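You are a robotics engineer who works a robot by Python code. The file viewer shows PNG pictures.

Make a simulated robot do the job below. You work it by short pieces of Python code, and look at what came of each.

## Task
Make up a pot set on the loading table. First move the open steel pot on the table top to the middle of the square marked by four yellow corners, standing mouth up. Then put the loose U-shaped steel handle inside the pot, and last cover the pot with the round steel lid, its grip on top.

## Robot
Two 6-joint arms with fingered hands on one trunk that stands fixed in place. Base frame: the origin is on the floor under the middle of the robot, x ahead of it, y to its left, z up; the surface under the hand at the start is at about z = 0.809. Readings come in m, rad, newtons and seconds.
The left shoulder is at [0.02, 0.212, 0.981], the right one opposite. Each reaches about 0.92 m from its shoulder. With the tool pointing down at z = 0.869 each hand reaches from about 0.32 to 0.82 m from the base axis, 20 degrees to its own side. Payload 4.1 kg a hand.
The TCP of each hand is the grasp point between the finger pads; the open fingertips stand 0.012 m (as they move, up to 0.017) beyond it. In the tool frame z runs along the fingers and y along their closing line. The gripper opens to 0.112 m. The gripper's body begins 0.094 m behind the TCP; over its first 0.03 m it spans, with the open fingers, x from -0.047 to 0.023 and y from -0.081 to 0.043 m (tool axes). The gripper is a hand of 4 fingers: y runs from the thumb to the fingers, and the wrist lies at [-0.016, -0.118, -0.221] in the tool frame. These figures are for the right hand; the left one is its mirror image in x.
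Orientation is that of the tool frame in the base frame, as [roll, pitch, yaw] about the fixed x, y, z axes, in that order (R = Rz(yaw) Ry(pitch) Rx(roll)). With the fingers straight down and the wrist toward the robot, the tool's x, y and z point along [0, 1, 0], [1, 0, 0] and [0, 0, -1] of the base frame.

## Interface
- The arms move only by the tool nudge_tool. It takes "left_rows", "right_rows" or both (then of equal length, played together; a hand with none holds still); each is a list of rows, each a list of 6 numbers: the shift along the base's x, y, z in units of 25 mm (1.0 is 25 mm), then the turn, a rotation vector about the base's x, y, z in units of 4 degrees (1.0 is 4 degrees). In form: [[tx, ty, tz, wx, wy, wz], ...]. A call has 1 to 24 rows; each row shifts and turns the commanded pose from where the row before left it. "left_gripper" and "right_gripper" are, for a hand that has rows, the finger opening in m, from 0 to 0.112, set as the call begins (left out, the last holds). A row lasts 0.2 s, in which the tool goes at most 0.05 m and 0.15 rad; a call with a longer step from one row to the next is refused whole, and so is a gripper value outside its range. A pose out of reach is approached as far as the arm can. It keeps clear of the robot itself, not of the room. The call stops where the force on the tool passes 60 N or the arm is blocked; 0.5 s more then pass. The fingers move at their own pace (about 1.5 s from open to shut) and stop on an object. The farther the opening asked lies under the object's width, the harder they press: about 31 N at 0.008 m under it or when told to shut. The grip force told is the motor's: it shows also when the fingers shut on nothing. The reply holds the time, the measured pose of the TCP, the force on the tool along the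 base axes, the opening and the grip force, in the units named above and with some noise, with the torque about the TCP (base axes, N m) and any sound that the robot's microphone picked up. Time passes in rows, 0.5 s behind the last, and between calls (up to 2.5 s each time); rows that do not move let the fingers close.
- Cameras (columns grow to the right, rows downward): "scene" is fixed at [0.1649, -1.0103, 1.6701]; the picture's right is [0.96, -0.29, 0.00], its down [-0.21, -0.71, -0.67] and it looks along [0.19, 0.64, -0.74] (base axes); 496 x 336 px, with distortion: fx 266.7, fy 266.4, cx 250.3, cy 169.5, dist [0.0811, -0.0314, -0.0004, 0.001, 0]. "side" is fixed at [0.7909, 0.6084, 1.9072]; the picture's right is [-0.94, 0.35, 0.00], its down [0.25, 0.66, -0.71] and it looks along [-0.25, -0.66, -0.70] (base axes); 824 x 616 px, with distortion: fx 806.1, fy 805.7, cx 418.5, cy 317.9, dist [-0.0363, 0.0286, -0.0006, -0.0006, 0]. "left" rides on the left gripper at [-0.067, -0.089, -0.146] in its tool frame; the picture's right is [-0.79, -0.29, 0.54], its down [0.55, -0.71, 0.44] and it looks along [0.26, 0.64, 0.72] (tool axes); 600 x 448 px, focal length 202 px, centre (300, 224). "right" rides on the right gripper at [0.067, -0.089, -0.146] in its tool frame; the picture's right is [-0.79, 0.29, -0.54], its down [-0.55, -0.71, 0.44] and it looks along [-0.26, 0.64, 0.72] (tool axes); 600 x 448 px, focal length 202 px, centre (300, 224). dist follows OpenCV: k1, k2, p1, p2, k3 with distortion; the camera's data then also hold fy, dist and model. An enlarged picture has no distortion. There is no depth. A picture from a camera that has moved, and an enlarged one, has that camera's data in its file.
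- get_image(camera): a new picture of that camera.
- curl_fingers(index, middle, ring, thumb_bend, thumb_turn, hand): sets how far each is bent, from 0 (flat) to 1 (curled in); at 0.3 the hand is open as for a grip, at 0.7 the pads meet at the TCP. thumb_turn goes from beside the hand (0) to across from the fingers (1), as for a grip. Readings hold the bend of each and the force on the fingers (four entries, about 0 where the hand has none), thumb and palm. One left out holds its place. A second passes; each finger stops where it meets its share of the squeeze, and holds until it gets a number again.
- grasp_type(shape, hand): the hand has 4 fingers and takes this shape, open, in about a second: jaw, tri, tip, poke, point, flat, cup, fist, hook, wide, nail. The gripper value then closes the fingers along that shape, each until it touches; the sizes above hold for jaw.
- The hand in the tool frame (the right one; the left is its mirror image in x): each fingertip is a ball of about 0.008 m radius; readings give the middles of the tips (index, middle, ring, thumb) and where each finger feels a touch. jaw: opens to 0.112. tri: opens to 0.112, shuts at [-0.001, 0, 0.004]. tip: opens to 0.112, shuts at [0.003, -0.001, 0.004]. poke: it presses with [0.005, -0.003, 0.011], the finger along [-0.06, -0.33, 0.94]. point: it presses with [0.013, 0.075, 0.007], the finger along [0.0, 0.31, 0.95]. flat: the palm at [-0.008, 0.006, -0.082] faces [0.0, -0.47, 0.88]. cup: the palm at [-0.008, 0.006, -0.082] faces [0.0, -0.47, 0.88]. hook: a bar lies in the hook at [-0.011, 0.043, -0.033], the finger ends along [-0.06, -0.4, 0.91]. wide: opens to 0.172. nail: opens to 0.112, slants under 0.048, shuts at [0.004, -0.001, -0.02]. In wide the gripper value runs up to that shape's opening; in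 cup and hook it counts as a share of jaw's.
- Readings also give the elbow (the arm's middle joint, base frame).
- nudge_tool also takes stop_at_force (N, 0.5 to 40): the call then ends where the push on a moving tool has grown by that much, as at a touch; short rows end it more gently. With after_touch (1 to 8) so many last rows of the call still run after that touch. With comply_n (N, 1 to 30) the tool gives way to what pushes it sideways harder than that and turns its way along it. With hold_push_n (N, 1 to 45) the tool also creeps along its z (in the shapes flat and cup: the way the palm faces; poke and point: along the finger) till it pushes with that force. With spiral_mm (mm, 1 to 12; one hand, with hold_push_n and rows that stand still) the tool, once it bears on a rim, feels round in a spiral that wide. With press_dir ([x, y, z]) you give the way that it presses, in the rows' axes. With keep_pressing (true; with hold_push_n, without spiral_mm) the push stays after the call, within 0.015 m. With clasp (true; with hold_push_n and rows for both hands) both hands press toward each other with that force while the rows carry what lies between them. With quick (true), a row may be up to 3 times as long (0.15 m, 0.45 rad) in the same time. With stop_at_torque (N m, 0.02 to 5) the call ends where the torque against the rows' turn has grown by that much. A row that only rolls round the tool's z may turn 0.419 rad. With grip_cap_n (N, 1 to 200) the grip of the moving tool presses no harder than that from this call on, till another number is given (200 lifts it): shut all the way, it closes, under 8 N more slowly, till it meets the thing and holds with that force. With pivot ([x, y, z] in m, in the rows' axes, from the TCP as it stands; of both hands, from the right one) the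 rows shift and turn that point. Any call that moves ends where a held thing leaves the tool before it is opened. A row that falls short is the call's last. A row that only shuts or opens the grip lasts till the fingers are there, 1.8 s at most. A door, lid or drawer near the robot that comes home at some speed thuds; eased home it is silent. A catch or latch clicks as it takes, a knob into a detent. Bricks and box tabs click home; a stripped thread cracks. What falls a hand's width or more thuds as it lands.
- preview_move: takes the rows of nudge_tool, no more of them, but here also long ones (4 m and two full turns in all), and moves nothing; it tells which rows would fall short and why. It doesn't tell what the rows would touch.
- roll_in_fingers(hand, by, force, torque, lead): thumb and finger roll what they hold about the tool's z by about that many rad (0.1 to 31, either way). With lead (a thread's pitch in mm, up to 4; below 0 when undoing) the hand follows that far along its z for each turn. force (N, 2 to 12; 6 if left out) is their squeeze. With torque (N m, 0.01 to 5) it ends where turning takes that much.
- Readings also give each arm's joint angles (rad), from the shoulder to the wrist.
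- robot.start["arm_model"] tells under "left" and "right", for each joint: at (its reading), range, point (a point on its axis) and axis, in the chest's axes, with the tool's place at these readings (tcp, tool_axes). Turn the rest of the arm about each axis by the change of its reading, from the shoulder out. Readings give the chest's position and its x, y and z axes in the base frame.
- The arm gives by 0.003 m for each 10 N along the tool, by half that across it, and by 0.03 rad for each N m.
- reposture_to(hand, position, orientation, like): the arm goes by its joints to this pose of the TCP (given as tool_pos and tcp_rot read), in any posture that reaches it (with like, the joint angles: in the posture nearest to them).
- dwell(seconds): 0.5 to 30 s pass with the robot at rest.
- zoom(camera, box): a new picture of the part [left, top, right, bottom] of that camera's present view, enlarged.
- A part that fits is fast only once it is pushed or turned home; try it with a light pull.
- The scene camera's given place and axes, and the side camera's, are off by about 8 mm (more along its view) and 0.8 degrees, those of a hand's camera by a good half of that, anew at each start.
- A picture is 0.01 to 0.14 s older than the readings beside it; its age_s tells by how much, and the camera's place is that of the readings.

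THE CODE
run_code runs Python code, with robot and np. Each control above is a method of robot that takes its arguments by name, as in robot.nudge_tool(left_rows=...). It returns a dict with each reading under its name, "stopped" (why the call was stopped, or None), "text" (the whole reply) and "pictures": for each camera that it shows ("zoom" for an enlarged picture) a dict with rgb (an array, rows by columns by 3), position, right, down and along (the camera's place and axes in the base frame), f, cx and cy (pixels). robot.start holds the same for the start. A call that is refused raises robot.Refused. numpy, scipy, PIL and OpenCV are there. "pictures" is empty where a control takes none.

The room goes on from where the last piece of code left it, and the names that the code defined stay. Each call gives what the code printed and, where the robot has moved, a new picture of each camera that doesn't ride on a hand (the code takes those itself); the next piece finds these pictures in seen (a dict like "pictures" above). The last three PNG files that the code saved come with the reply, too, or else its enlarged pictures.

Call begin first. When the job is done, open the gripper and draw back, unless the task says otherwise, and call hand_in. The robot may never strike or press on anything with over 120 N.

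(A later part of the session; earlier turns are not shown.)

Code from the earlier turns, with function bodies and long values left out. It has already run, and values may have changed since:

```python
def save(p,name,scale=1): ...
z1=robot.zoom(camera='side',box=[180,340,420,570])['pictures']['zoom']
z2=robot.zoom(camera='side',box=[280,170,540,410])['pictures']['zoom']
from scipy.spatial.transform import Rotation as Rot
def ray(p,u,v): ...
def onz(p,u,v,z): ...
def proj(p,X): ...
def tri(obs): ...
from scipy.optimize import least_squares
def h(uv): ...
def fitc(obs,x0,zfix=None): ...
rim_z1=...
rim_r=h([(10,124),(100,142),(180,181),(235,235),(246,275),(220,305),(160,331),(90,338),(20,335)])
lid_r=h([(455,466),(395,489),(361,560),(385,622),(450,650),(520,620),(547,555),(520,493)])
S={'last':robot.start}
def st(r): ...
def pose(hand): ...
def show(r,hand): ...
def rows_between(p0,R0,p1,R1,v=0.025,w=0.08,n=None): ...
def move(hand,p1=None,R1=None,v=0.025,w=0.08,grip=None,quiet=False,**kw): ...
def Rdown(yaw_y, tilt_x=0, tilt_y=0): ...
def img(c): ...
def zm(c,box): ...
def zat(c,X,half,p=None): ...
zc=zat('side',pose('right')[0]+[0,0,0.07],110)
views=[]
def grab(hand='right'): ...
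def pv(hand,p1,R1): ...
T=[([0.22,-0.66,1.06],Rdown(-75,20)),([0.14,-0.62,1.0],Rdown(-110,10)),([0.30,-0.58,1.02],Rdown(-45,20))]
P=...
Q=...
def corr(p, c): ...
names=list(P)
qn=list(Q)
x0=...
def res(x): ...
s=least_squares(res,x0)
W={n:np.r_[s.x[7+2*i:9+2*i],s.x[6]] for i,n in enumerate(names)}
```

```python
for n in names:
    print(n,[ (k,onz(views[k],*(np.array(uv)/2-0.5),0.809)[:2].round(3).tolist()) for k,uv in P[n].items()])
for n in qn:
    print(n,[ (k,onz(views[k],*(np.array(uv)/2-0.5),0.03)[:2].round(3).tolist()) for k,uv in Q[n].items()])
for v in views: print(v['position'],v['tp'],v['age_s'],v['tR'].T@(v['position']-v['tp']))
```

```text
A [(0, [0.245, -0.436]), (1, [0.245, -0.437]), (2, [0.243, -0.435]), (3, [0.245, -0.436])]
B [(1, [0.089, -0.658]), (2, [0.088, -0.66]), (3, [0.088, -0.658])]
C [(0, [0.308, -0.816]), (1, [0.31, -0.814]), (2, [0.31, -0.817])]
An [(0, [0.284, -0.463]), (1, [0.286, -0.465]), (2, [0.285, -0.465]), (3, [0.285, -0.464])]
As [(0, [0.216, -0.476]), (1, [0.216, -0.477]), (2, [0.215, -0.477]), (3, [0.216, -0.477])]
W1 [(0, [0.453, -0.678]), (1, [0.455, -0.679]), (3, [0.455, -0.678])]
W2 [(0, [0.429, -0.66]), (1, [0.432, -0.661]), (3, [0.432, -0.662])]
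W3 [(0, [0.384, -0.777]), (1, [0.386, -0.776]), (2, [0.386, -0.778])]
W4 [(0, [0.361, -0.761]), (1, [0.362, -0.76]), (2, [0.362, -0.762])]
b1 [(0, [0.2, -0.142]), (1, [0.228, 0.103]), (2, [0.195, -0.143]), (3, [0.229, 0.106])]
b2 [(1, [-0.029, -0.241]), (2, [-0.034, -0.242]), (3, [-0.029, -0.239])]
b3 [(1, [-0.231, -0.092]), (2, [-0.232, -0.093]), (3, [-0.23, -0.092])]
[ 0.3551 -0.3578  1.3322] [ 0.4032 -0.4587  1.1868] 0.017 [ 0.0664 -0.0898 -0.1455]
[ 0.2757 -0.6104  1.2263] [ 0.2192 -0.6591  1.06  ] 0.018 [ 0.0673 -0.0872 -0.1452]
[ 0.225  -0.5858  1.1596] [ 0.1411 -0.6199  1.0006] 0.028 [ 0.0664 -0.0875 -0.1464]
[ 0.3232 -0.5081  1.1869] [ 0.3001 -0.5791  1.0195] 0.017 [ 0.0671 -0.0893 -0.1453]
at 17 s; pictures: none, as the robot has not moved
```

```python
Q={'b1':{1:(131,806),3:(83,660)},'b0':{0:(140,809),2:(307,847)},'b2':{1:(381,726),2:(444,773),3:(323,712)},'b3':{1:(389,841),2:(518,846),3:(257,846)}}
qn=list(Q)
x0=np.r_[np.zeros(6),0.809,np.concatenate([onz(views[1],*h([P[n][1]])[0],0.809)[:2] for n in names]),np.concatenate([onz(views[list(Q[n])[0]],*h([list(Q[n].values())[0]])[0],0.03) for n in qn])]
s=least_squares(res,x0); print(np.std(s.fun),s.x[:7]); CR=s.x[:6].copy()
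W={n:np.r_[s.x[7+2*i:9+2*i],s.x[6]] for i,n in enumerate(names)}
print(W); print(s.x[-12:])
SQ=(W['A']+W['C'])/2
print(np.linalg.norm(W['A']-W['B']),np.linalg.norm(W['C']-W['B']),SQ)
lid3=[(345,204),(270,219),(215,265),(196,320),(215,385),(280,440),(370,463),(450,443),(495,398),(508,340),(485,278),(420,223)]
lid1=[(50,266),(150,280),(230,323),(276,410),(255,480),(190,538),(110,568),(20,578)]
f2=lambda L:[(u/2-.5,v/2-.5) for u,v in L]
print(fitc([(corr(views[3],CR),f2(lid3)),(corr(views[1],CR),f2(lid1)),(corr(views[0],CR),lid_r)],[0.49,-0.5,0.11,0.815]))
# two-hand reach check at target
for u in (90,70,55):
    a=np.radians(u); g=np.r_[SQ[:2]+0.11*np.array([np.cos(a),np.sin(a)]),0.90]
    print(u,pv('left',g,Rdown(u-180,-20)))
```

```text
0.4692629370419695 [-0.0023 -0.0027 -0.0044 -0.0016  0.003   0.0036  0.8114]
{'A': array([ 0.2427, -0.4357,  0.8114]), 'B': array([ 0.0897, -0.6552,  0.8114]), 'C': array([ 0.3079, -0.8086,  0.8114]), 'An': array([ 0.2824, -0.4637,  0.8114]), 'As': array([ 0.2141, -0.4763,  0.8114]), 'W1': array([ 0.4499, -0.6737,  0.8114]), 'W2': array([ 0.4267, -0.6565,  0.8114]), 'W3': array([ 0.3824, -0.7697,  0.8114]), 'W4': array([ 0.359 , -0.7543,  0.8114])}
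[ 0.222   0.1015  0.042   0.1949 -0.146   0.0495 -0.0343 -0.2375  0.0317
 -0.2215 -0.1018  0.0612]
0.2675999438278285 0.26666190376736343 [ 0.2753 -0.6221  0.8114]
(array([ 0.4862, -0.5032,  0.1121,  0.8176]), np.float64(0.0006268742994571274))
90 every row is in reach
left fingertips at the last pose, as now bent (base frame): [[0.263, -0.573, 0.919], [0.286, -0.574, 0.919], [0.309, -0.573, 0.923], [0.275, -0.453, 0.877]]
70 left hand would fall short: row 8 (row 8: the arm is stretched; short by 0.024 m and 0.052 rad; no clear posture reaches the last pose from here; it does with the tool turned by [-0.175, -0.454, 0.175] rad about the base axes)
left fingertips at the last pose, as now bent (base frame): [[0.281, -0.572, 0.919], [0.302, -0.58, 0.92], [0.324, -0.587, 0.923], [0.333, -0.463, 0.877]]
55 left hand would fall short: row 7, 8 (row 7: the arm is stretched; short by 0.02 m and 0.052 rad; no clear posture reaches the last pose from here)
left fingertips at the last pose, as now bent (base frame): [[0.293, -0.575, 0.919], [0.312, -0.589, 0.919], [0.331, -0.601, 0.923], [0.372, -0.484, 0.877]]
at 20 s; pictures: scene, side
```

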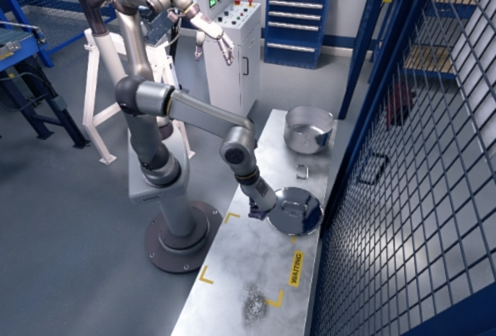

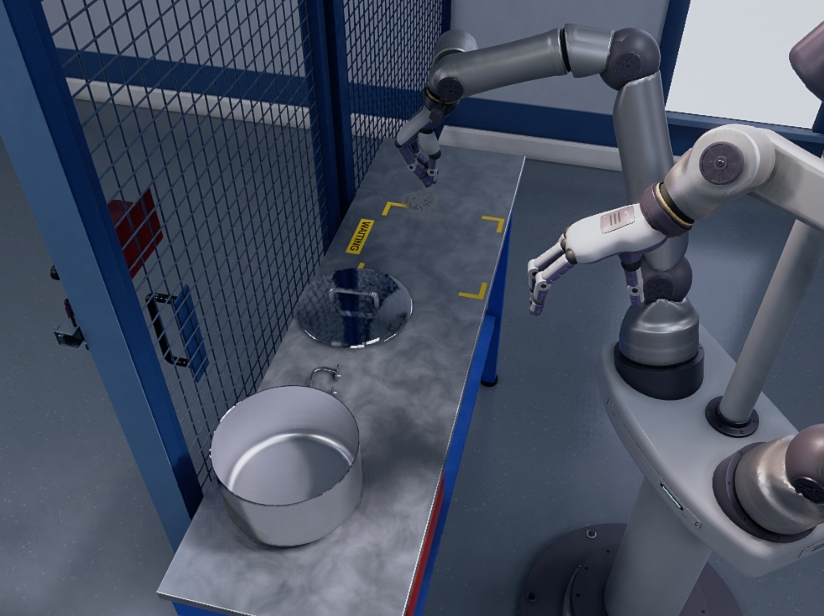

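```python
print('cabinet foot',onz(seen['scene'],225,125,0),onz(seen['scene'],180,110,0))
print(pv('left',[0.46,0.17,1.13],Rdown(-40)))
move('left',[0.46,0.17,1.13],Rdown(-40))
for i,(p,R) in enumerate([([0.55,-0.38,1.06],Rdown(-30,10)),([0.62,-0.2,1.08],Rdown(-10,5))]):
    t=pv('right',p,R); print(t.split('\n')[0])
    if t.startswith('every'):
        move('right',p,R); save(grab(),f'v{i}.png',2)
pl=img('left'); save(pl,'l.png',2)
```

```text
cabinet foot [0.5271 1.0639 0.    ] [0.1347 1.4352 0.    ]
every row is in reach
left fingertips at the last pose, as now bent (base frame): [[0.501, 0.12, 1.127], [0.516, 0.137, 1.127], [0.531, 0.155, 1.131], [0.411, 0.211, 1.129]]
t 24.3 stopped None
   tool_pos [0.4596, 0.1684, 1.1284];   tcp_rot [3.138, 0.003, 0.869];   wrist_force [-0.2, 0.9, -0.3];   torque [0.01, 0.02, 0.0];   grip_width 0.1114;   finger_force 0.1;   bend [0.3, 0.3, 0.3, 0.3, 0.97];   finger forces [0.0, 0.0, 0.1, 0.0, 0.0, 0.0];
every row is in reach
t 27.4 stopped None
   tool_pos [0.5481, -0.3823, 1.057];   tcp_rot [-2.964, 0.001, 1.05];   wrist_force [0.2, -1.0, -0.8];   torque [-0.04, 0.0, 0.01];   grip_width 0.0;   finger_force 31.2;   bend [0.7, 0.72, 0.71, 0.73, 1.0];   finger forces [0.0, 0.0, 0.0, 0.0, 0.0, 0.0];
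every row is in reach
t 30.9 stopped None
   tool_pos [0.6225, -0.1987, 1.0828];   tcp_rot [-3.056, 0.011, 1.393];   wrist_force [0.6, -0.4, -0.1];   torque [-0.01, 0.0, 0.01];   grip_width 0.0;   finger_force 30.5;   bend [0.7, 0.72, 0.71, 0.73, 1.0];   finger forces [0.1, 0.1, 0.0, 0.1, 0.1, 0.0];
at 32 s; pictures: scene, side, v0.png, v1.png, l.png
```

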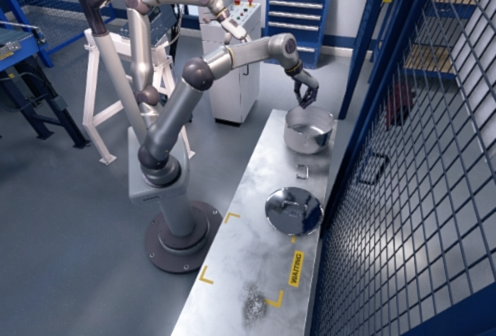

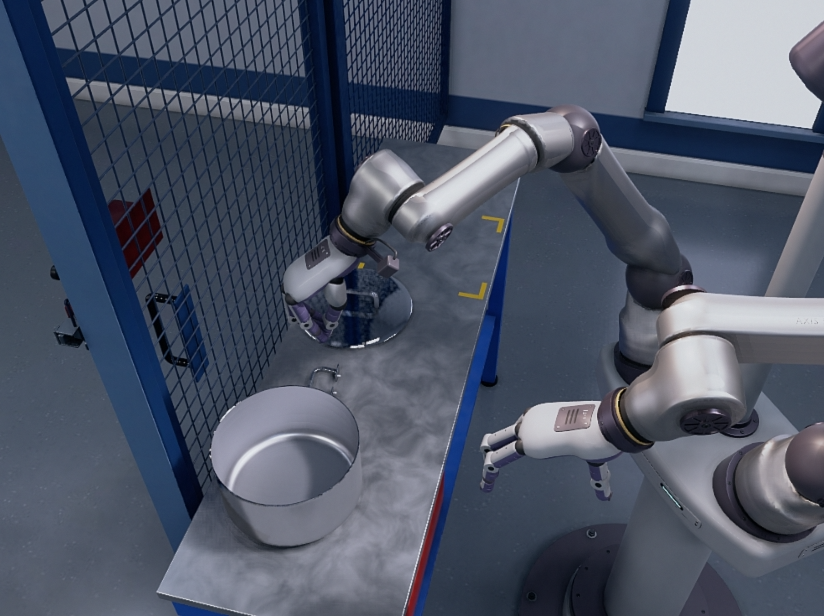

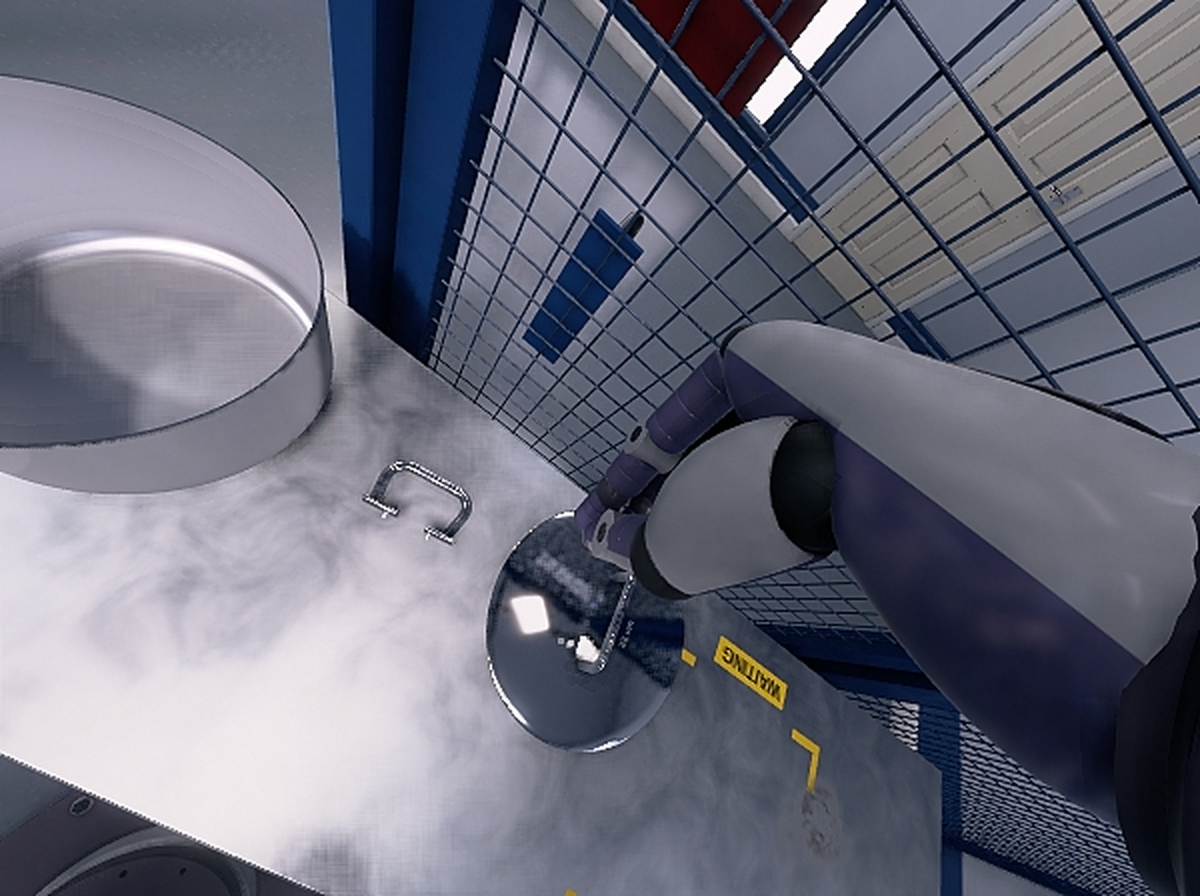

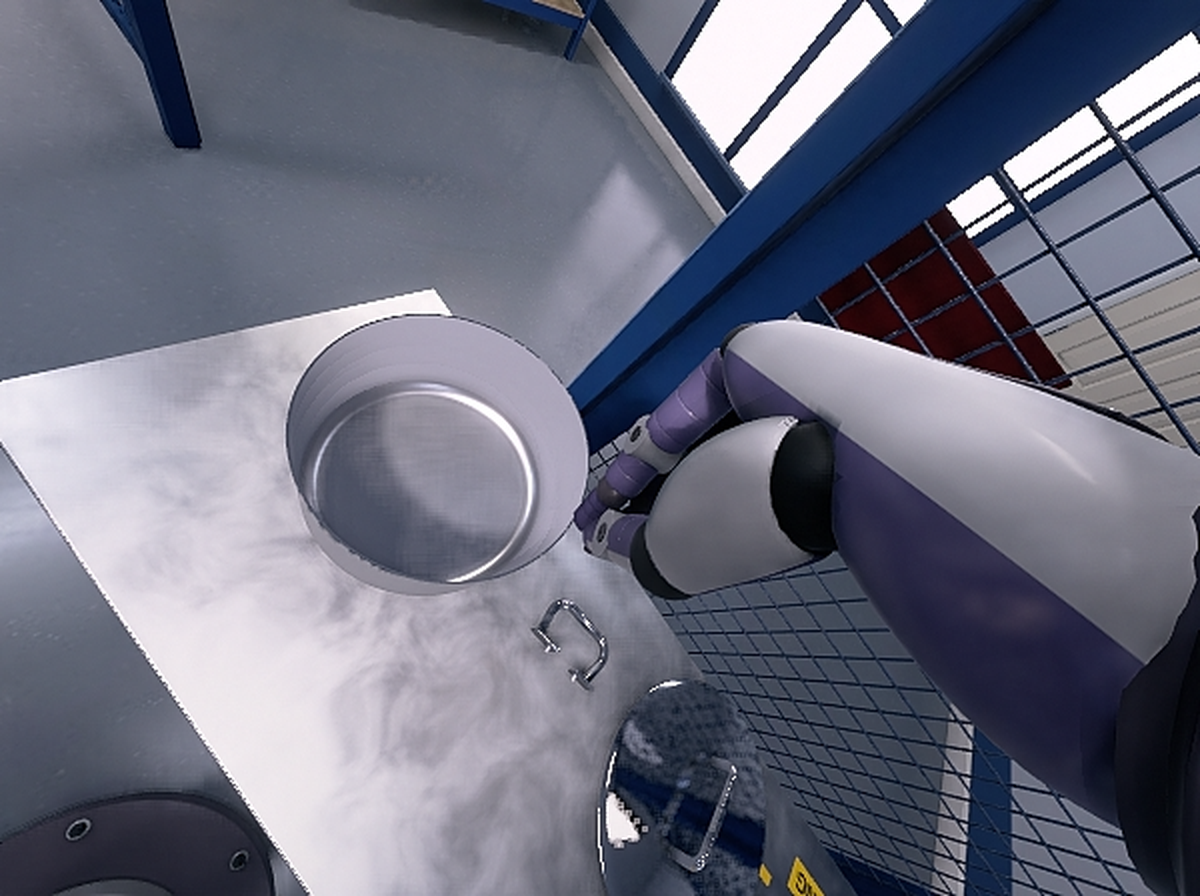

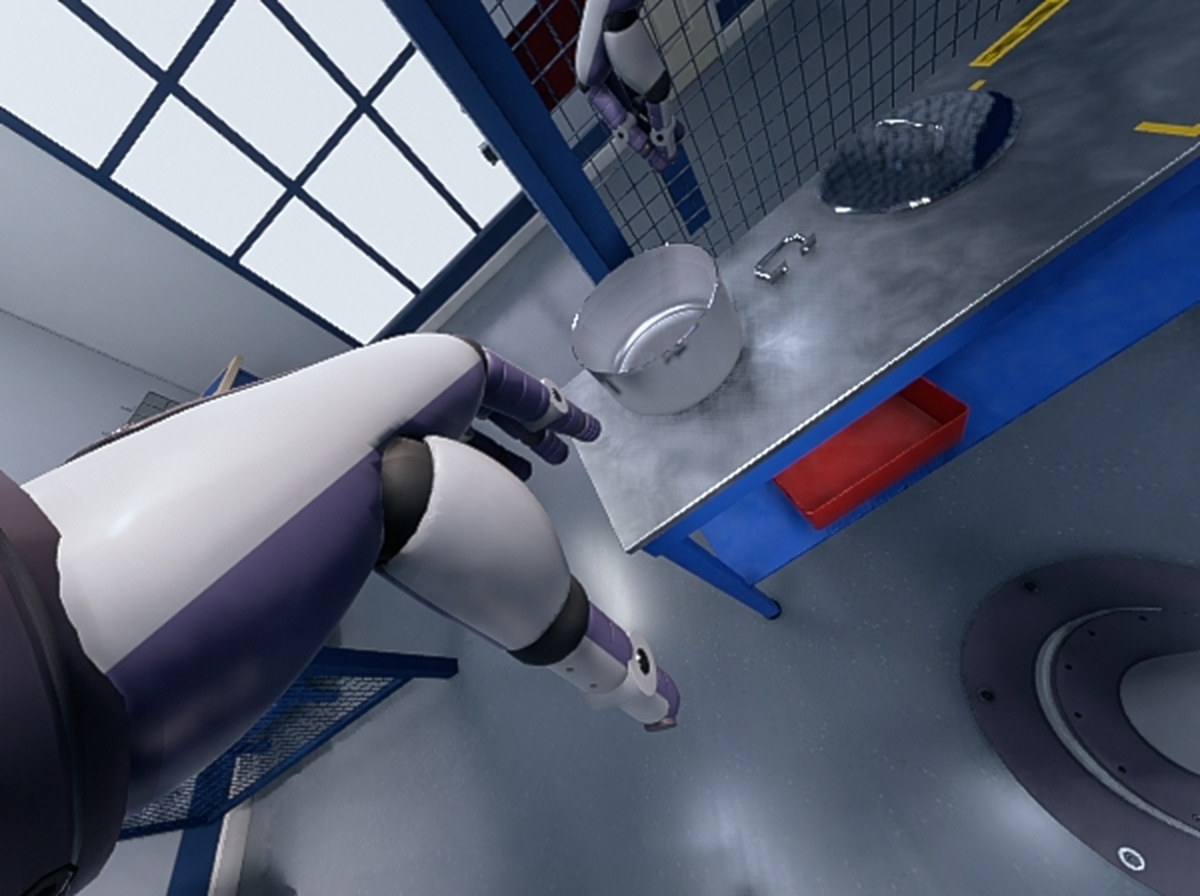

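```python
rim5=[(420,314),(350,334),(300,380),(286,435),(303,500),(360,556),(440,582),(520,569),(572,522),(588,460),(565,387),(500,333)]
rim4=[(10,76),(100,95),(200,135),(280,194),(318,255),(322,305),(290,362),(220,408),(130,434),(30,446)]
x,e=fitc([(corr(views[5],CR),f2(rim5)),(corr(views[4],CR),f2(rim4)),(corr(views[0],CR),rim_r)],[0.72,-0.136,0.11,0.93]); print(x,e)
POT=x
print('fence plate',tri([(corr(views[4],CR),*f2([(600,209)])[0]),(corr(views[0],CR),*f2([(458,237)])[0])]))
nn=(W['C']-W['B']); nn/=np.linalg.norm(nn); print(nn)
X=tri([(corr(views[4],CR),*f2([(600,209)])[0]),(corr(views[0],CR),*f2([(458,237)])[0])])[0]; print(X@nn)
X=tri([(corr(views[4],CR),*f2([(495,60)])[0]),(corr(views[5],CR),*f2([(818,297)])[0])]); print(X,X[0]@nn)
print('far edge',onz(corr(views[5],CR),*f2([(434,289)])[0],0.81)@nn, 'pot',POT[:2]@nn[:2])
for hd in (0,-15):
    a=np.radians(hd); g=np.r_[POT[:2]-0.11*np.array([np.cos(a),np.sin(a)]),0.865]
    print(hd,pv('right',g,Rdown(hd,-18)))
for hd in (-45,-60):
    a=np.radians(hd); g=np.r_[SQ[:2]-0.11*np.array([np.cos(a),np.sin(a)]),0.865]
    print(hd,pv('right',g,Rdown(hd,-18)))
```

```text
[ 0.7126 -0.1385  0.111   0.9322] 0.0014642466326700262
fence plate (array([ 0.8198, -0.4329,  0.9929]), [np.float64(0.0017292508152809373), np.float64(0.0017292508152807946)])
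[ 0.8182 -0.5749  0.    ]
0.9196910614956082
(array([ 0.8211, -0.3197,  1.0938]), [np.float64(0.03422653362985), np.float64(0.03422653362985017)]) 0.8556263222969087
far edge 0.7961442093536125 pot 0.6626891406818365
0 every row is in reach
right fingertips at the last pose, as now bent (base frame): [[0.608, -0.132, 0.861], [0.605, -0.149, 0.861], [0.606, -0.167, 0.866], [0.6, -0.139, 0.863]]
-15 every row is in reach
right fingertips at the last pose, as now bent (base frame): [[0.613, -0.106, 0.861], [0.606, -0.121, 0.861], [0.602, -0.139, 0.866], [0.604, -0.111, 0.863]]
-45 right hand would fall short: row 5, 6, 7, 8 (row 5: joint 3 at its end (1 is at the shoulder); short by 0.05 m and 0.07 rad; another posture of the arm reaches the last pose)
right fingertips at the last pose, as now bent (base frame): [[0.206, -0.545, 0.861], [0.191, -0.554, 0.861], [0.179, -0.568, 0.866], [0.195, -0.544, 0.863]]
-60 right hand would fall short: row 5, 6, 7, 8 (row 5: joint 3 at its end (1 is at the shoulder); short by 0.043 m and 0.07 rad; no clear posture reaches the last pose from here; it does with the tool turned by [0.227, 0.14, 0.0] rad about the base axes)
right fingertips at the last pose, as now bent (base frame): [[0.228, -0.529, 0.861], [0.211, -0.535, 0.861], [0.196, -0.545, 0.866], [0.218, -0.526, 0.863]]
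at 35 s; pictures: scene, side
```

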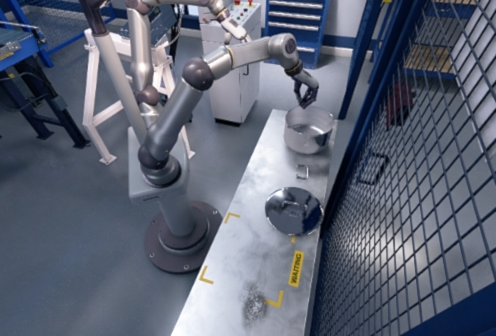

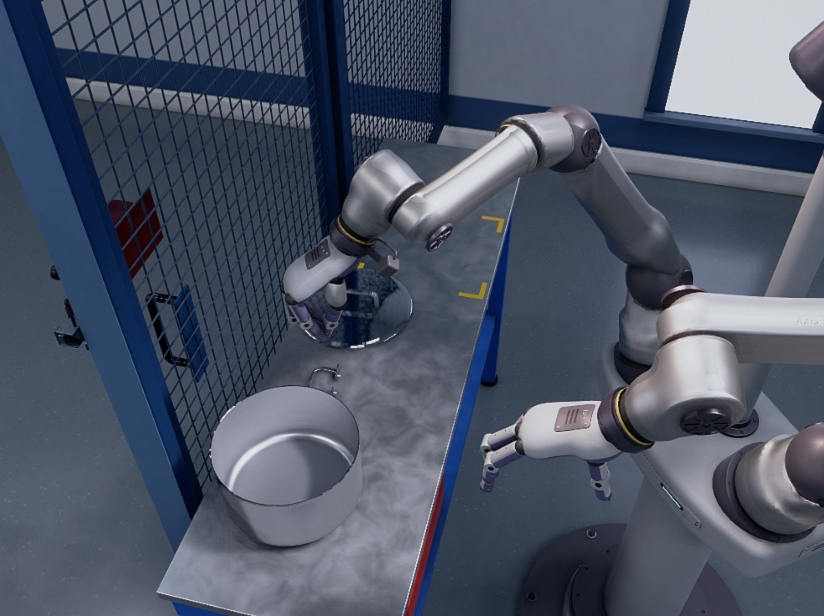

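```python
AM=robot.start['arm_model']; CH=np.array([0,0,0.9803])
def fk(hand,q):
    m=AM[hand]; R=np.eye(3); t=np.zeros(3); pts=[]
    for i in range(7):
        ax=np.array(m['axis'][i]); p=np.array(m['point'][i]); pts.append(R@p+t+CH)
        if np.linalg.norm(ax)<.5: continue
        Ri=Rot.from_rotvec(ax/np.linalg.norm(ax)*(q[i]-m['at'][i])).as_matrix()
        t=R@(p-Ri@p)+t; R=R@Ri
    return R@np.array(m['tcp'])+t+CH, R@np.array(m['tool_axes']).T, pts
def ik(hand,p,R,q0):
    idx=[0,1,3,4,5,6]
    def f(x):
        q=np.zeros(7); q[idx]=x; a,b,_=fk(hand,q)
        return np.r_[a-p,0.3*Rot.from_matrix(b@R.T).as_rotvec()]
    s=least_squares(f,np.array(q0)[idx]); q=np.zeros(7); q[idx]=s.x
    return q,np.linalg.norm(s.fun)
q=S['last']['right_joint angles']; print(fk('right',q)[0],pose('right')[0])
def gp(c,hd,z,tilt=-18):
    a=np.radians(hd); return np.r_[np.array(c[:2])-0.111*np.array([np.cos(a),np.sin(a)]),z],Rdown(hd,tilt)
for h0,h1 in [(0,0),(10,10),(0,-15),(10,-25),(-20,-110)]:
    print(h0,h1); qq=q
    for t,z in [(0,.87),(0,.97),(.25,.97),(.5,.97),(.75,.97),(1,.97),(1,.87)]:
        p,R=gp(POT[:2]*(1-t)+SQ[:2]*t,h0*(1-t)+h1*t,z); qq,e=ik('right',p,R,qq); print('  ',t,z,qq.round(2),round(e,4))
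```

```text
[ 0.6215 -0.1978  1.081 ] [ 0.6225 -0.199   1.0825]
0 0
   0 0.87 [-0.04  0.62  0.    2.15 -2.75  0.65  2.56] 0.0
   0 0.97 [-0.16  0.44  0.    2.11 -2.39  0.49  2.25] 0.0
   0.25 0.97 [ 0.23  0.11  0.    2.34 -3.13  0.3   2.71] 0.0
   0.5 0.97 [ 0.47 -0.15  0.    2.23 -5.06  0.21  4.52] 0.0
   0.75 0.97 [ 1.15 -0.14  0.    2.06 -5.17  0.84  4.32] 0.0
   1 0.97 [ 1.58  0.1   0.    1.65 -5.26  1.29  4.26] 0.0
   1 0.87 [ 1.59  0.28  0.    1.75 -5.17  1.16  3.99] 0.0
10 10
   0 0.87 [-0.19  0.61  0.    1.91  0.65 -0.36 -0.89] 0.0
   0 0.97 [-0.09  0.43  0.    1.72  1.96 -0.15 -2.3 ] 0.0
   0.25 0.97 [ 0.04  0.12  0.    2.09  0.84 -0.03 -1.24] 0.0041
   0.5 0.97 [ 0.6  -0.08  0.    2.11  1.07  0.47 -1.77] 0.0
   0.75 0.97 [ 1.17 -0.03  0.    1.9   1.01  1.02 -1.97] 0.0
   1 0.97 [ 1.55  0.21  0.    1.45  0.95  1.44 -2.02] 0.0
   1 0.87 [ 1.56  0.37  0.    1.55  0.99  1.3  -2.24] 0.0
0 -15
   0 0.87 [-0.04  0.62  0.    2.15 -2.75  0.65  2.56] 0.0
   0 0.97 [-0.16  0.44  0.    2.11 -2.39  0.49  2.25] 0.0
   0.25 0.97 [ 0.16  0.11  0.    2.41 -2.85  0.41  2.53] 0.0
   0.5 0.97 [ 0.48 -0.17  0.    2.29 -4.51  0.12  4.04] 0.0
   0.75 0.97 [ 1.07 -0.25  0.    2.22 -5.03  0.6   4.34] 0.0
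   1 0.97 [ 1.59 -0.07  0.    1.93 -5.11  1.05  4.26] 0.0
   1 0.87 [ 1.63  0.16  0.    2.03 -4.93  0.98  3.88] 0.0
10 -25
   0 0.87 [-0.19  0.61  0.    1.91  0.65 -0.36 -0.89] 0.0
   0 0.97 [-0.09  0.43  0.    1.72  1.96 -0.15 -2.3 ] 0.0
   0.25 0.97 [-0.02  0.12  0.    2.09  1.32 -0.2  -1.61] 0.0
   0.5 0.97 [ 0.25 -0.17  0.    2.33  0.99 -0.11 -1.34] 0.0
   0.75 0.97 [ 0.89 -0.35  0.    2.69 -0.98 -0.44  0.36] 0.0
   1 0.97 [ 1.64 -0.22  0.    2.52 -1.57 -0.89  0.61] 0.0
   1 0.87 [ 1.54  0.04  0.    2.63 -1.19 -0.9   0.13] 0.0
-20 -110
   0 0.87 [-0.31  0.74  0.    2.1  -2.15  0.93  2.5 ] 0.0
   0 0.97 [-0.42  0.58  0.    2.03 -1.86  0.87  2.2 ] 0.0
   0.25 0.97 [-0.47  0.45  0.    2.26 -1.62  1.15  2.4 ] 0.0
   0.5 0.97 [-0.42  0.34  0.    2.38 -1.4   1.33  2.55] 0.0
   0.75 0.97 [-0.22  0.23  0.    2.41 -1.28  1.43  2.63] 0.0
   1 0.97 [ 0.14  0.17  0.    2.31 -1.28  1.44  2.61] 0.0
   1 0.87 [ 0.27  0.36  0.    2.43 -1.45  1.32  2.9 ] 0.0
at 35 s; pictures: none, as the robot has not moved
```

```python
tp=np.array([0.4032,-0.4587,1.1868]); tR=Rot.from_euler('xyz',[3.141,0,1.081]).as_matrix()
def ontool(p,u,v,x):
    o,d=ray(p,u,v); o=tR.T@(o-tp); d=tR.T@d; return o+d*(x-o[0])/d[0]
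for n,uv,x in [('mcp',(301,305),0.018),('pip',(338,415),0.019),('dip',(363,460),0.012),('tip',(375,492),0.007),('tb',(455,272),0.01),('tm',(452,385),0.005),('tip_j',(423,452),0.01),('tt',(406,486),0)]:
    print(n,ontool(zc,*uv,x))
print(S['last']['right_joint angles'])
rng=np.array(AM['right']['range'])
def gp(c,hd,z,tilt=-18,ty=0):
    a=np.radians(hd); return np.r_[np.array(c[:2])-0.111*np.array([np.cos(a),np.sin(a)]),z],Rdown(hd,tilt,ty)
out=[]
for ty in (-10,0,10):
  for h0 in (-15,-30,-45):
    for h1 in (-100,-115,-130):
        qq=np.array([-0.31,0.74,0,2.1,-2.15,0.93,2.5]); m=9; w=9
        for t,z in [(0,.87),(0,.97),(.25,.97),(.5,.97),(.75,.97),(1,.97),(1,.87)]:
            p,R=gp(POT[:2]*(1-t)+SQ[:2]*t,h0*(1-t)+h1*t,z,-18,ty); qq,e=ik('right',p,R,qq)
            mm=np.minimum(qq-rng[:,0],rng[:,1]-qq); mm[2]=9
            if e>1e-3: mm[2]=-1
            if mm.min()<m: m=mm.min(); wj=(mm.argmin(),t,z)
            w=min(w,abs(qq[5]))
        out.append((round(m,2),round(w,2),ty,h0,h1,wj))
for o in sorted(out,reverse=True)[:12]: print(o)
```

```text
mcp [ 0.018   0.0457 -0.0785]
pip [ 0.019   0.0312 -0.0276]
dip [ 0.012   0.0219 -0.0016]
tip [0.007  0.0177 0.0177]
tb [ 0.01   -0.0181 -0.0939]
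tm [ 0.005  -0.0163 -0.0376]
tip_j [ 0.01   -0.0042 -0.0065]
tt [0.     0.0049 0.018 ]
[-0.346, 0.548, 0.0, 1.264, -0.689, 1.009, 0.702]
(np.float64(0.35), np.float64(1.3), -10, -45, -115, (np.int64(6), 1, 0.87))
(np.float64(0.35), np.float64(1.11), -10, -30, -115, (np.int64(6), 1, 0.87))
(np.float64(0.3), np.float64(0.9), -10, -15, -115, (np.int64(3), 0.5, 0.97))
(np.float64(0.29), np.float64(1.3), -10, -45, -130, (np.int64(5), 1, 0.97))
(np.float64(0.29), np.float64(1.11), -10, -30, -130, (np.int64(5), 1, 0.97))
(np.float64(0.29), np.float64(0.9), -10, -15, -130, (np.int64(5), 1, 0.97))
(np.float64(0.18), np.float64(1.2), 0, -45, -130, (np.int64(6), 1, 0.87))
(np.float64(0.18), np.float64(1.03), 0, -30, -130, (np.int64(6), 1, 0.87))
(np.float64(0.18), np.float64(0.79), 0, -15, -130, (np.int64(6), 1, 0.87))
(np.float64(0.12), np.float64(1.2), 0, -45, -115, (np.int64(6), 1, 0.87))
(np.float64(0.12), np.float64(1.03), 0, -30, -115, (np.int64(6), 1, 0.87))
(np.float64(0.12), np.float64(0.79), 0, -15, -115, (np.int64(6), 1, 0.87))
at 35 s; pictures: none, as the robot has not moved
```

```python
move('left',[0.52,0.30,1.10],Rdown(-50),quiet=True)
H0=-25;TX=-15;TY=-8
def gp(c,hd,z,tilt=TX,ty=TY):
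    a=np.radians(hd); R=Rdown(hd,tilt,ty); t=np.array([-np.sin(a),np.cos(a),0])
    return np.r_[np.array(c[:2])-0.111*np.array([np.cos(a),np.sin(a)]),z]+0.004*t,R
p,R=gp(POT,H0,0.98); print(p,pv('right',p,R))
r=move('right',p,R,grip=0.05); print(r['right_joint angles'],r['right_fingertips'])
save(grab(),'r.png',2); save(zat('side',[0.64,-0.1,0.95],150),'a.png'); save(zat('left',[0.64,-0.1,0.95],120),'l.png')
```

```text
[ 0.6137 -0.088   0.98  ] every row is in reach
right fingertips at the last pose, as now bent (base frame): [[0.621, -0.085, 0.975], [0.611, -0.099, 0.978], [0.605, -0.115, 0.985], [0.611, -0.088, 0.978]]
t 40.4 stopped None
   tool_pos [0.6123, -0.0875, 0.9759];   tcp_rot [2.88, 0.139, 1.138];   wrist_force [0.1, 0.5, 0.2];   torque [0.01, -0.01, -0.01];   grip_width 0.0503;   finger_force 0.0;   bend [0.52, 0.52, 0.52, 0.52, 1.0];   finger forces [0.0, 0.0, 0.0, 0.0, 0.1, 0.0];
[-0.524, 0.681, 0.0, 1.824, -1.545, 1.023, 1.916] [[0.0084, 0.0332, 0.0036], [-0.0115, 0.0337, 0.0038], [-0.0316, 0.0327, -0.0005], [-0.0002, -0.0339, 0.0025]]
at 41 s; pictures: scene, side, r.png, a.png, l.png
```

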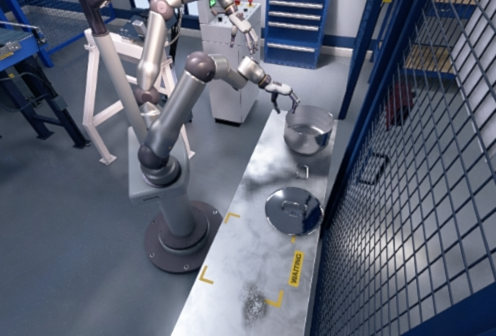

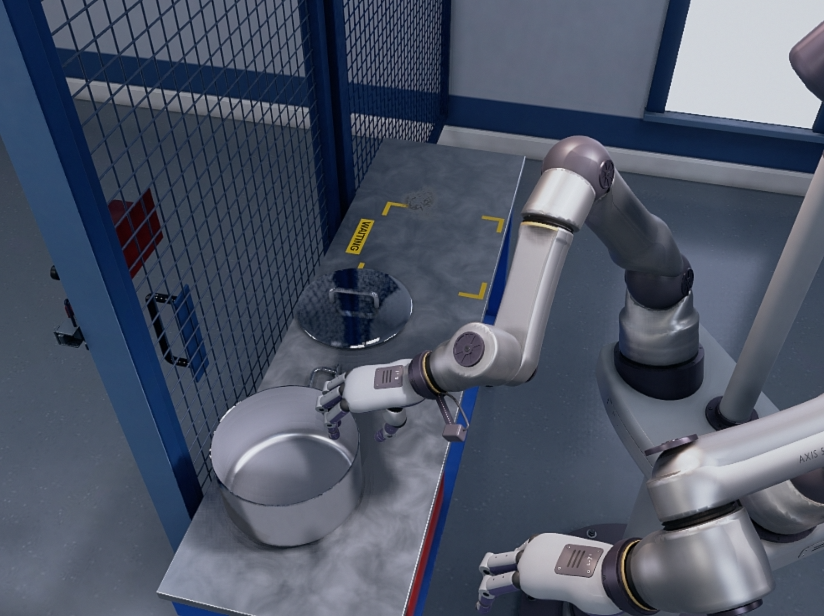

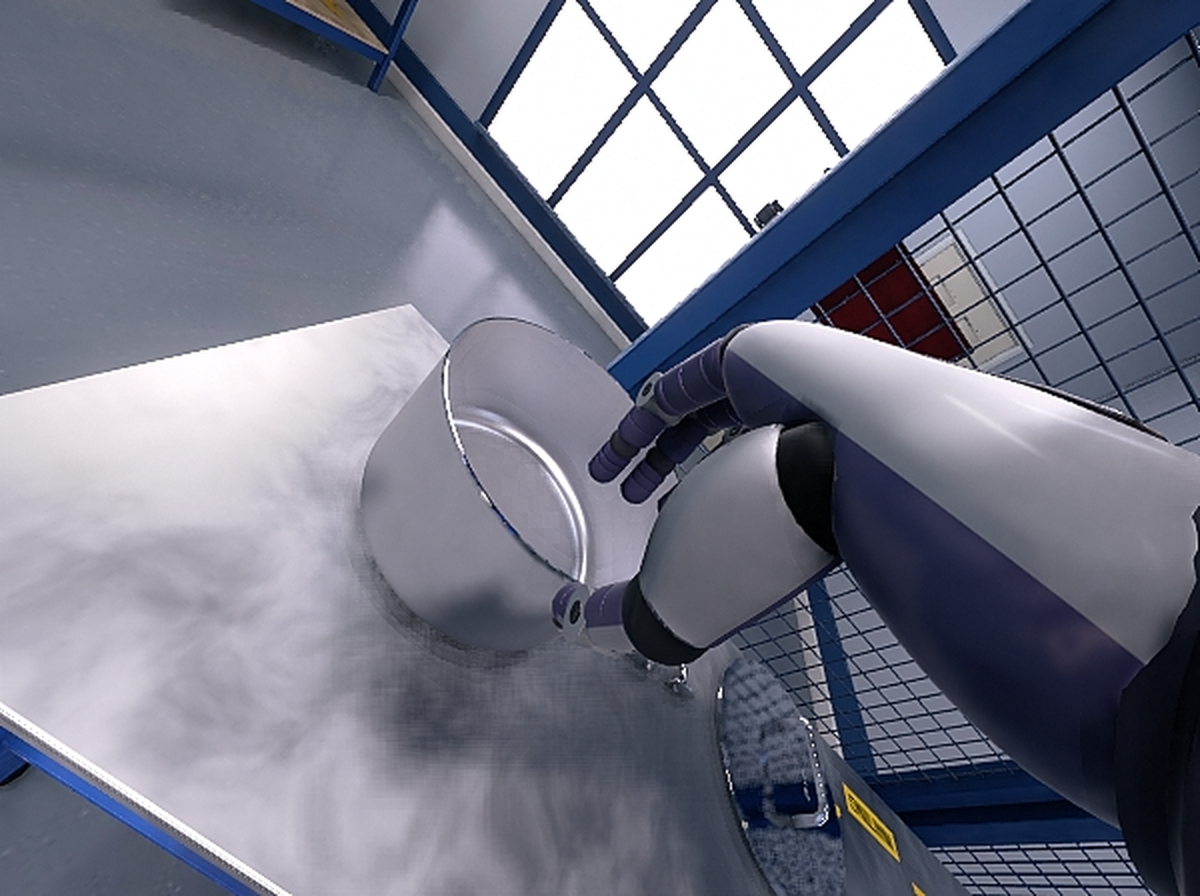

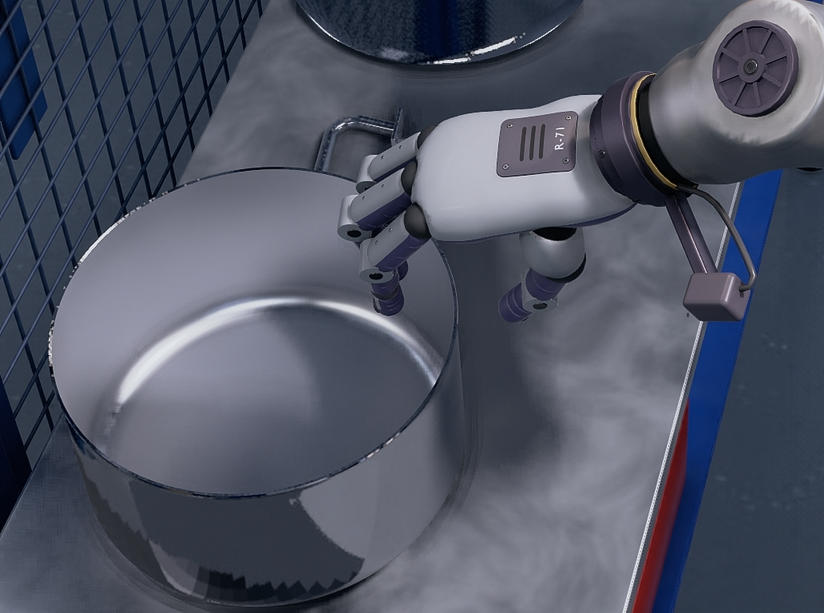

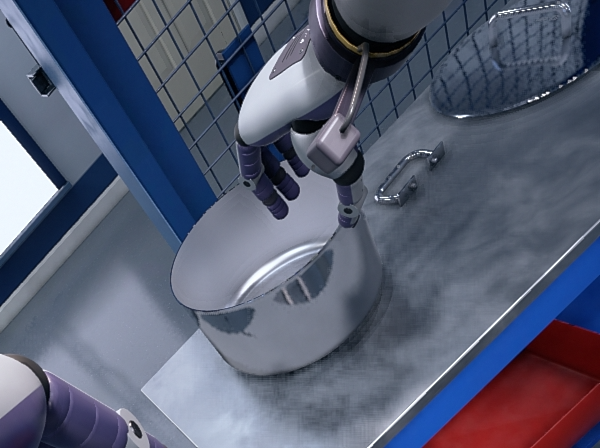

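```python
rim6=[(500,318),(462,331),(445,370),(452,425),(478,485),(520,540),(560,572),(560,339),(600,368)]
x,e=fitc([(corr(views[5],CR),f2(rim5)),(corr(views[4],CR),f2(rim4)),(corr(views[6],CR),f2(rim6))],[0.72,-0.136,0.11,0.93]); print(x,e)
print([round(np.hypot(*(onz(corr(views[6],CR),u,v,x[3])[:2]-x[:2])),4) for u,v in f2(rim6)])
POT=x
p,R=gp(POT,H0,0.868)
r=move('right',p,R,v=0.01,stop_at_force=4)
save(grab(),'r.png',2); save(zat('side',[0.64,-0.1,0.92],130),'a.png'); save(zat('left',[0.64,-0.1,0.92],100),'l.png')
```

```text
[ 0.7105 -0.1391  0.1093  0.9364] 0.0008710791594100822
[np.float64(0.1098), np.float64(0.1097), np.float64(0.1089), np.float64(0.1081), np.float64(0.1085), np.float64(0.1089), np.float64(0.108), np.float64(0.1072), np.float64(0.108)]
t 45.6 stopped stopped in row 11 (right hand): the force on the tool changed by as much as was asked; the commanded pose now lies on the row's line, as far along as the tool got
   tool_pos [0.612, -0.0909, 0.8846];   tcp_rot [2.881, 0.133, 1.131];   wrist_force [-0.1, -2.3, 0.4];   torque [0.14, -0.02, -0.08];   grip_width 0.0502;   finger_force 0.0;   bend [0.52, 0.52, 0.52, 0.52, 1.0];   finger forces [2.4, 0.0, 0.0, 0.1, 0.1, 0.0];
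at 46 s; pictures: scene, side, r.png, a.png, l.png
```

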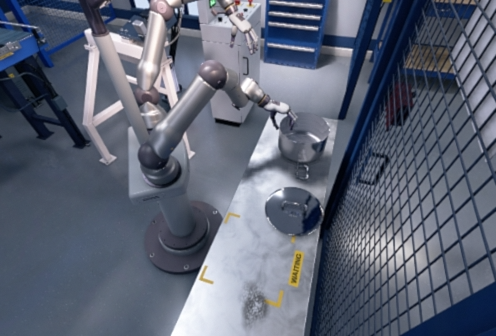

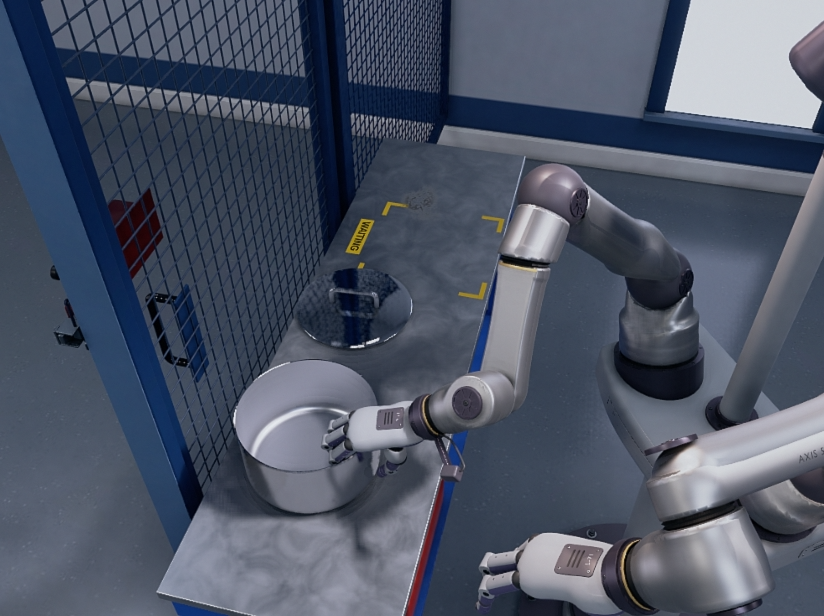

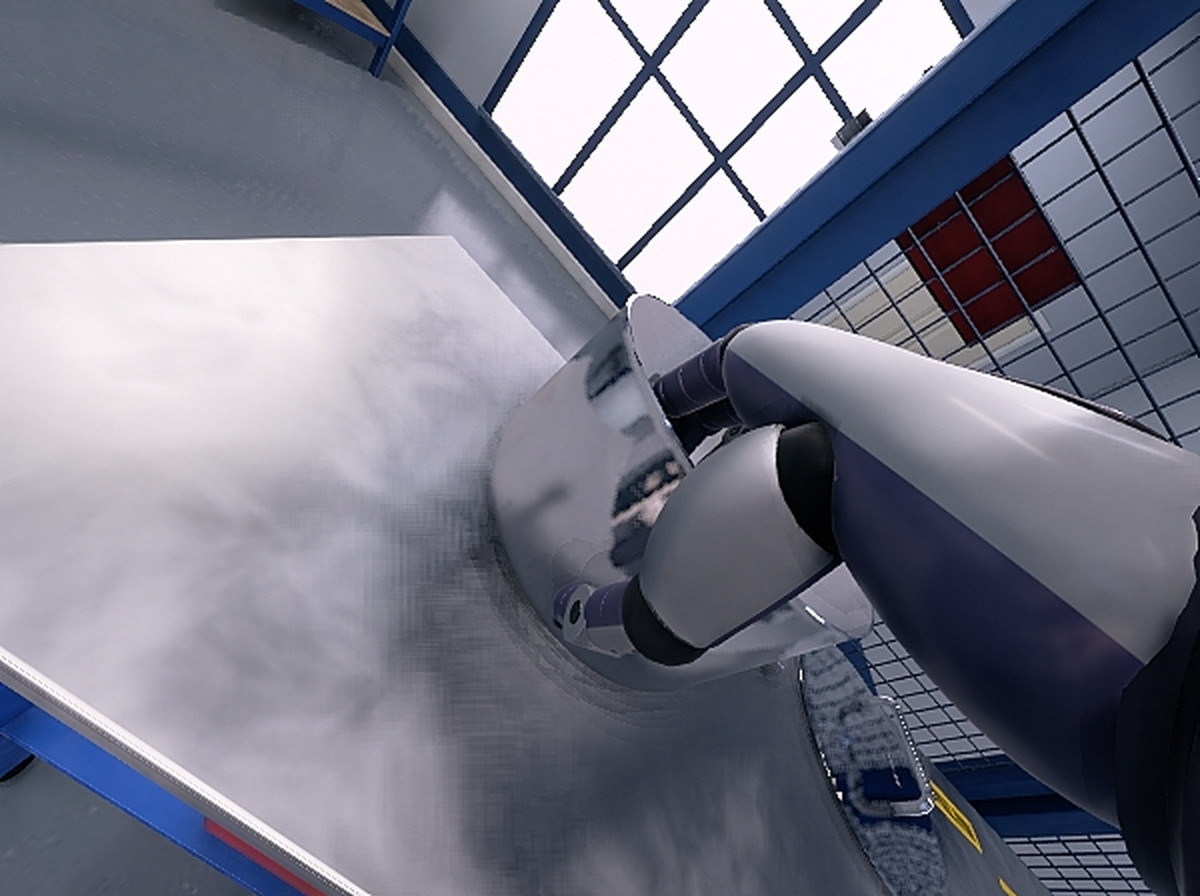

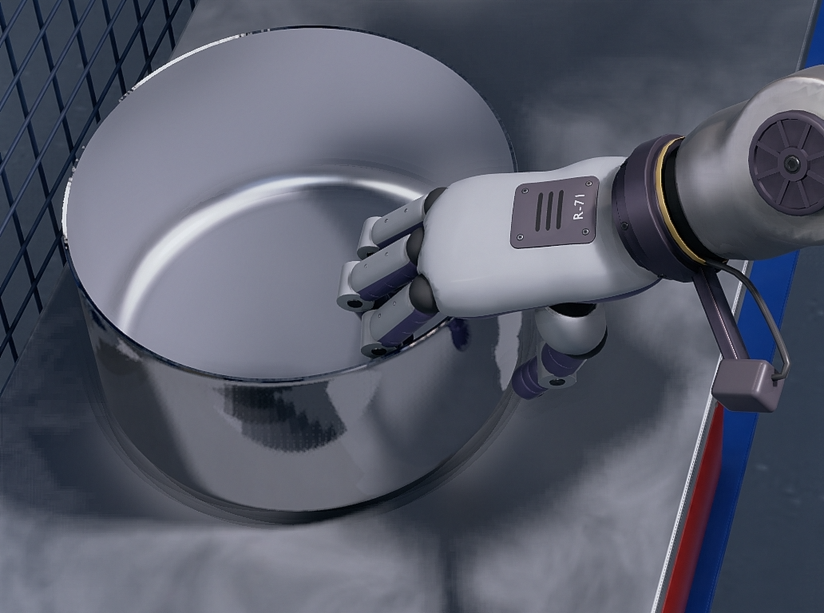

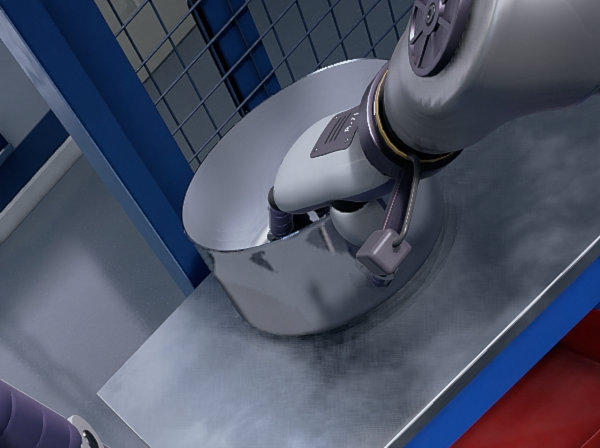

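```python
print(r['text'])
# correct fixed side camera from table marks + pot rim at old place
obsS=[(W['A'],(598,329)),(W['B'],(652,125)),(W['C'],(355,82)),(W['W1'],(248,210)),(W['W2'],(282,216)),(W['W3'],(288,125)),(W['W4'],(321,129)),(W['An'],(535,321)),(W['As'],(608,289))]
def rs(c):
    a=corr(z2,c); b=corr(z1,c); r_=[]
    for X,uv in obsS: r_+=list((proj(a,X)[0]-uv)/1.5)
    for u,v in rim_z1: r_.append((np.hypot(*(onz(b,u,v,0.934)[:2]-[0.7115,-0.139]))-0.1103)/0.002)
    return np.r_[r_,c[:3]/0.014,c[3:]/0.01]
s=least_squares(rs,np.zeros(6)); CS=s.x; print(CS,np.std(s.fun))
za=zat('side',[0.66,-0.15,0.90],130); save(za,'a.png')
zb=zat('scene',[0.64,-0.25,0.87],60); save(zb,'b.png',2)
r2=st(robot.dwell(seconds=1)); show(r2,'right')
```

```text
clock: 45.6
left_tool_pos: [0.5223, 0.3008, 1.1036]
left_tcp_rot: [-3.139, -0.003, 0.703]
left_wrist_force: [-0.6, -0.3, 0.5]
left_torque: [-0.02, -0.03, 0.01]
left_grip_width: 0.1114
left_finger_force: 0.1
left_shape: jaw
left_bend: [0.3, 0.3, 0.3, 0.3, 0.97]
left_finger forces: [0.1, 0.0, 0.1, 0.0, 0.0, 0.0]
left_fingertips: [[-0.0122, 0.0633, 0.0043], [0.0111, 0.0641, 0.0045], [0.0339, 0.0641, -0.0006], [-0.0004, -0.0641, 0.0017]]
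left_joint angles: [-0.005, 0.344, 0.0, 1.143, 0.162, 1.253, -0.956]
left_elbow: [0.1791, 0.3259, 1.2977]
right_tool_pos: [0.612, -0.0909, 0.8846]
right_tcp_rot: [2.881, 0.133, 1.131]
right_wrist_force: [-0.1, -2.3, 0.4]
right_torque: [0.14, -0.02, -0.08]
right_grip_width: 0.0502
right_finger_force: 0.0
right_shape: jaw
right_bend: [0.52, 0.52, 0.52, 0.52, 1.0]
right_finger forces: [2.4, 0.0, 0.0, 0.1, 0.1, 0.0]
right_fingertips: [[0.0087, 0.0323, 0.0038], [-0.0115, 0.0337, 0.0038], [-0.0316, 0.0327, -0.0005], [-0.0002, -0.0339, 0.0025]]
right_touch: [[0.0179, 0.0392, -0.0462], -, -, -]
right_joint angles: [-0.438, 0.799, 0.0, 1.937, -1.766, 0.998, 2.201]
right_elbow: [0.2873, -0.173, 1.2422]
right joints allow a turn about the tool's z of: [1.571, -1.047]
chest position: [-0.0001, -0.0003, 0.9803]
chest axes: [[1.0, 0.0, 0.0], [0.0, 1.0, 0.0], [0.0, 0.0, 1.0]]
stopped in row 11 (right hand): the force on the tool changed by as much as was asked; the commanded pose now lies on the row's line, as far along as the tool got
[ 0.0116  0.0149  0.006  -0.0082  0.0079  0.0015] 0.6192249889236207
t 47.1 stopped None
   tool_pos [0.6122, -0.0909, 0.8849];   tcp_rot [2.882, 0.128, 1.13];   wrist_force [1.6, -1.7, 0.9];   torque [0.16, 0.02, -0.12];   grip_width 0.0491;   finger_force 0.1;   bend [0.51, 0.52, 0.52, 0.52, 1.0];   finger forces [2.9, 0.0, 0.0, 0.1, 0.0, 0.0];
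at 47 s; pictures: scene, side, a.png, b.png
```

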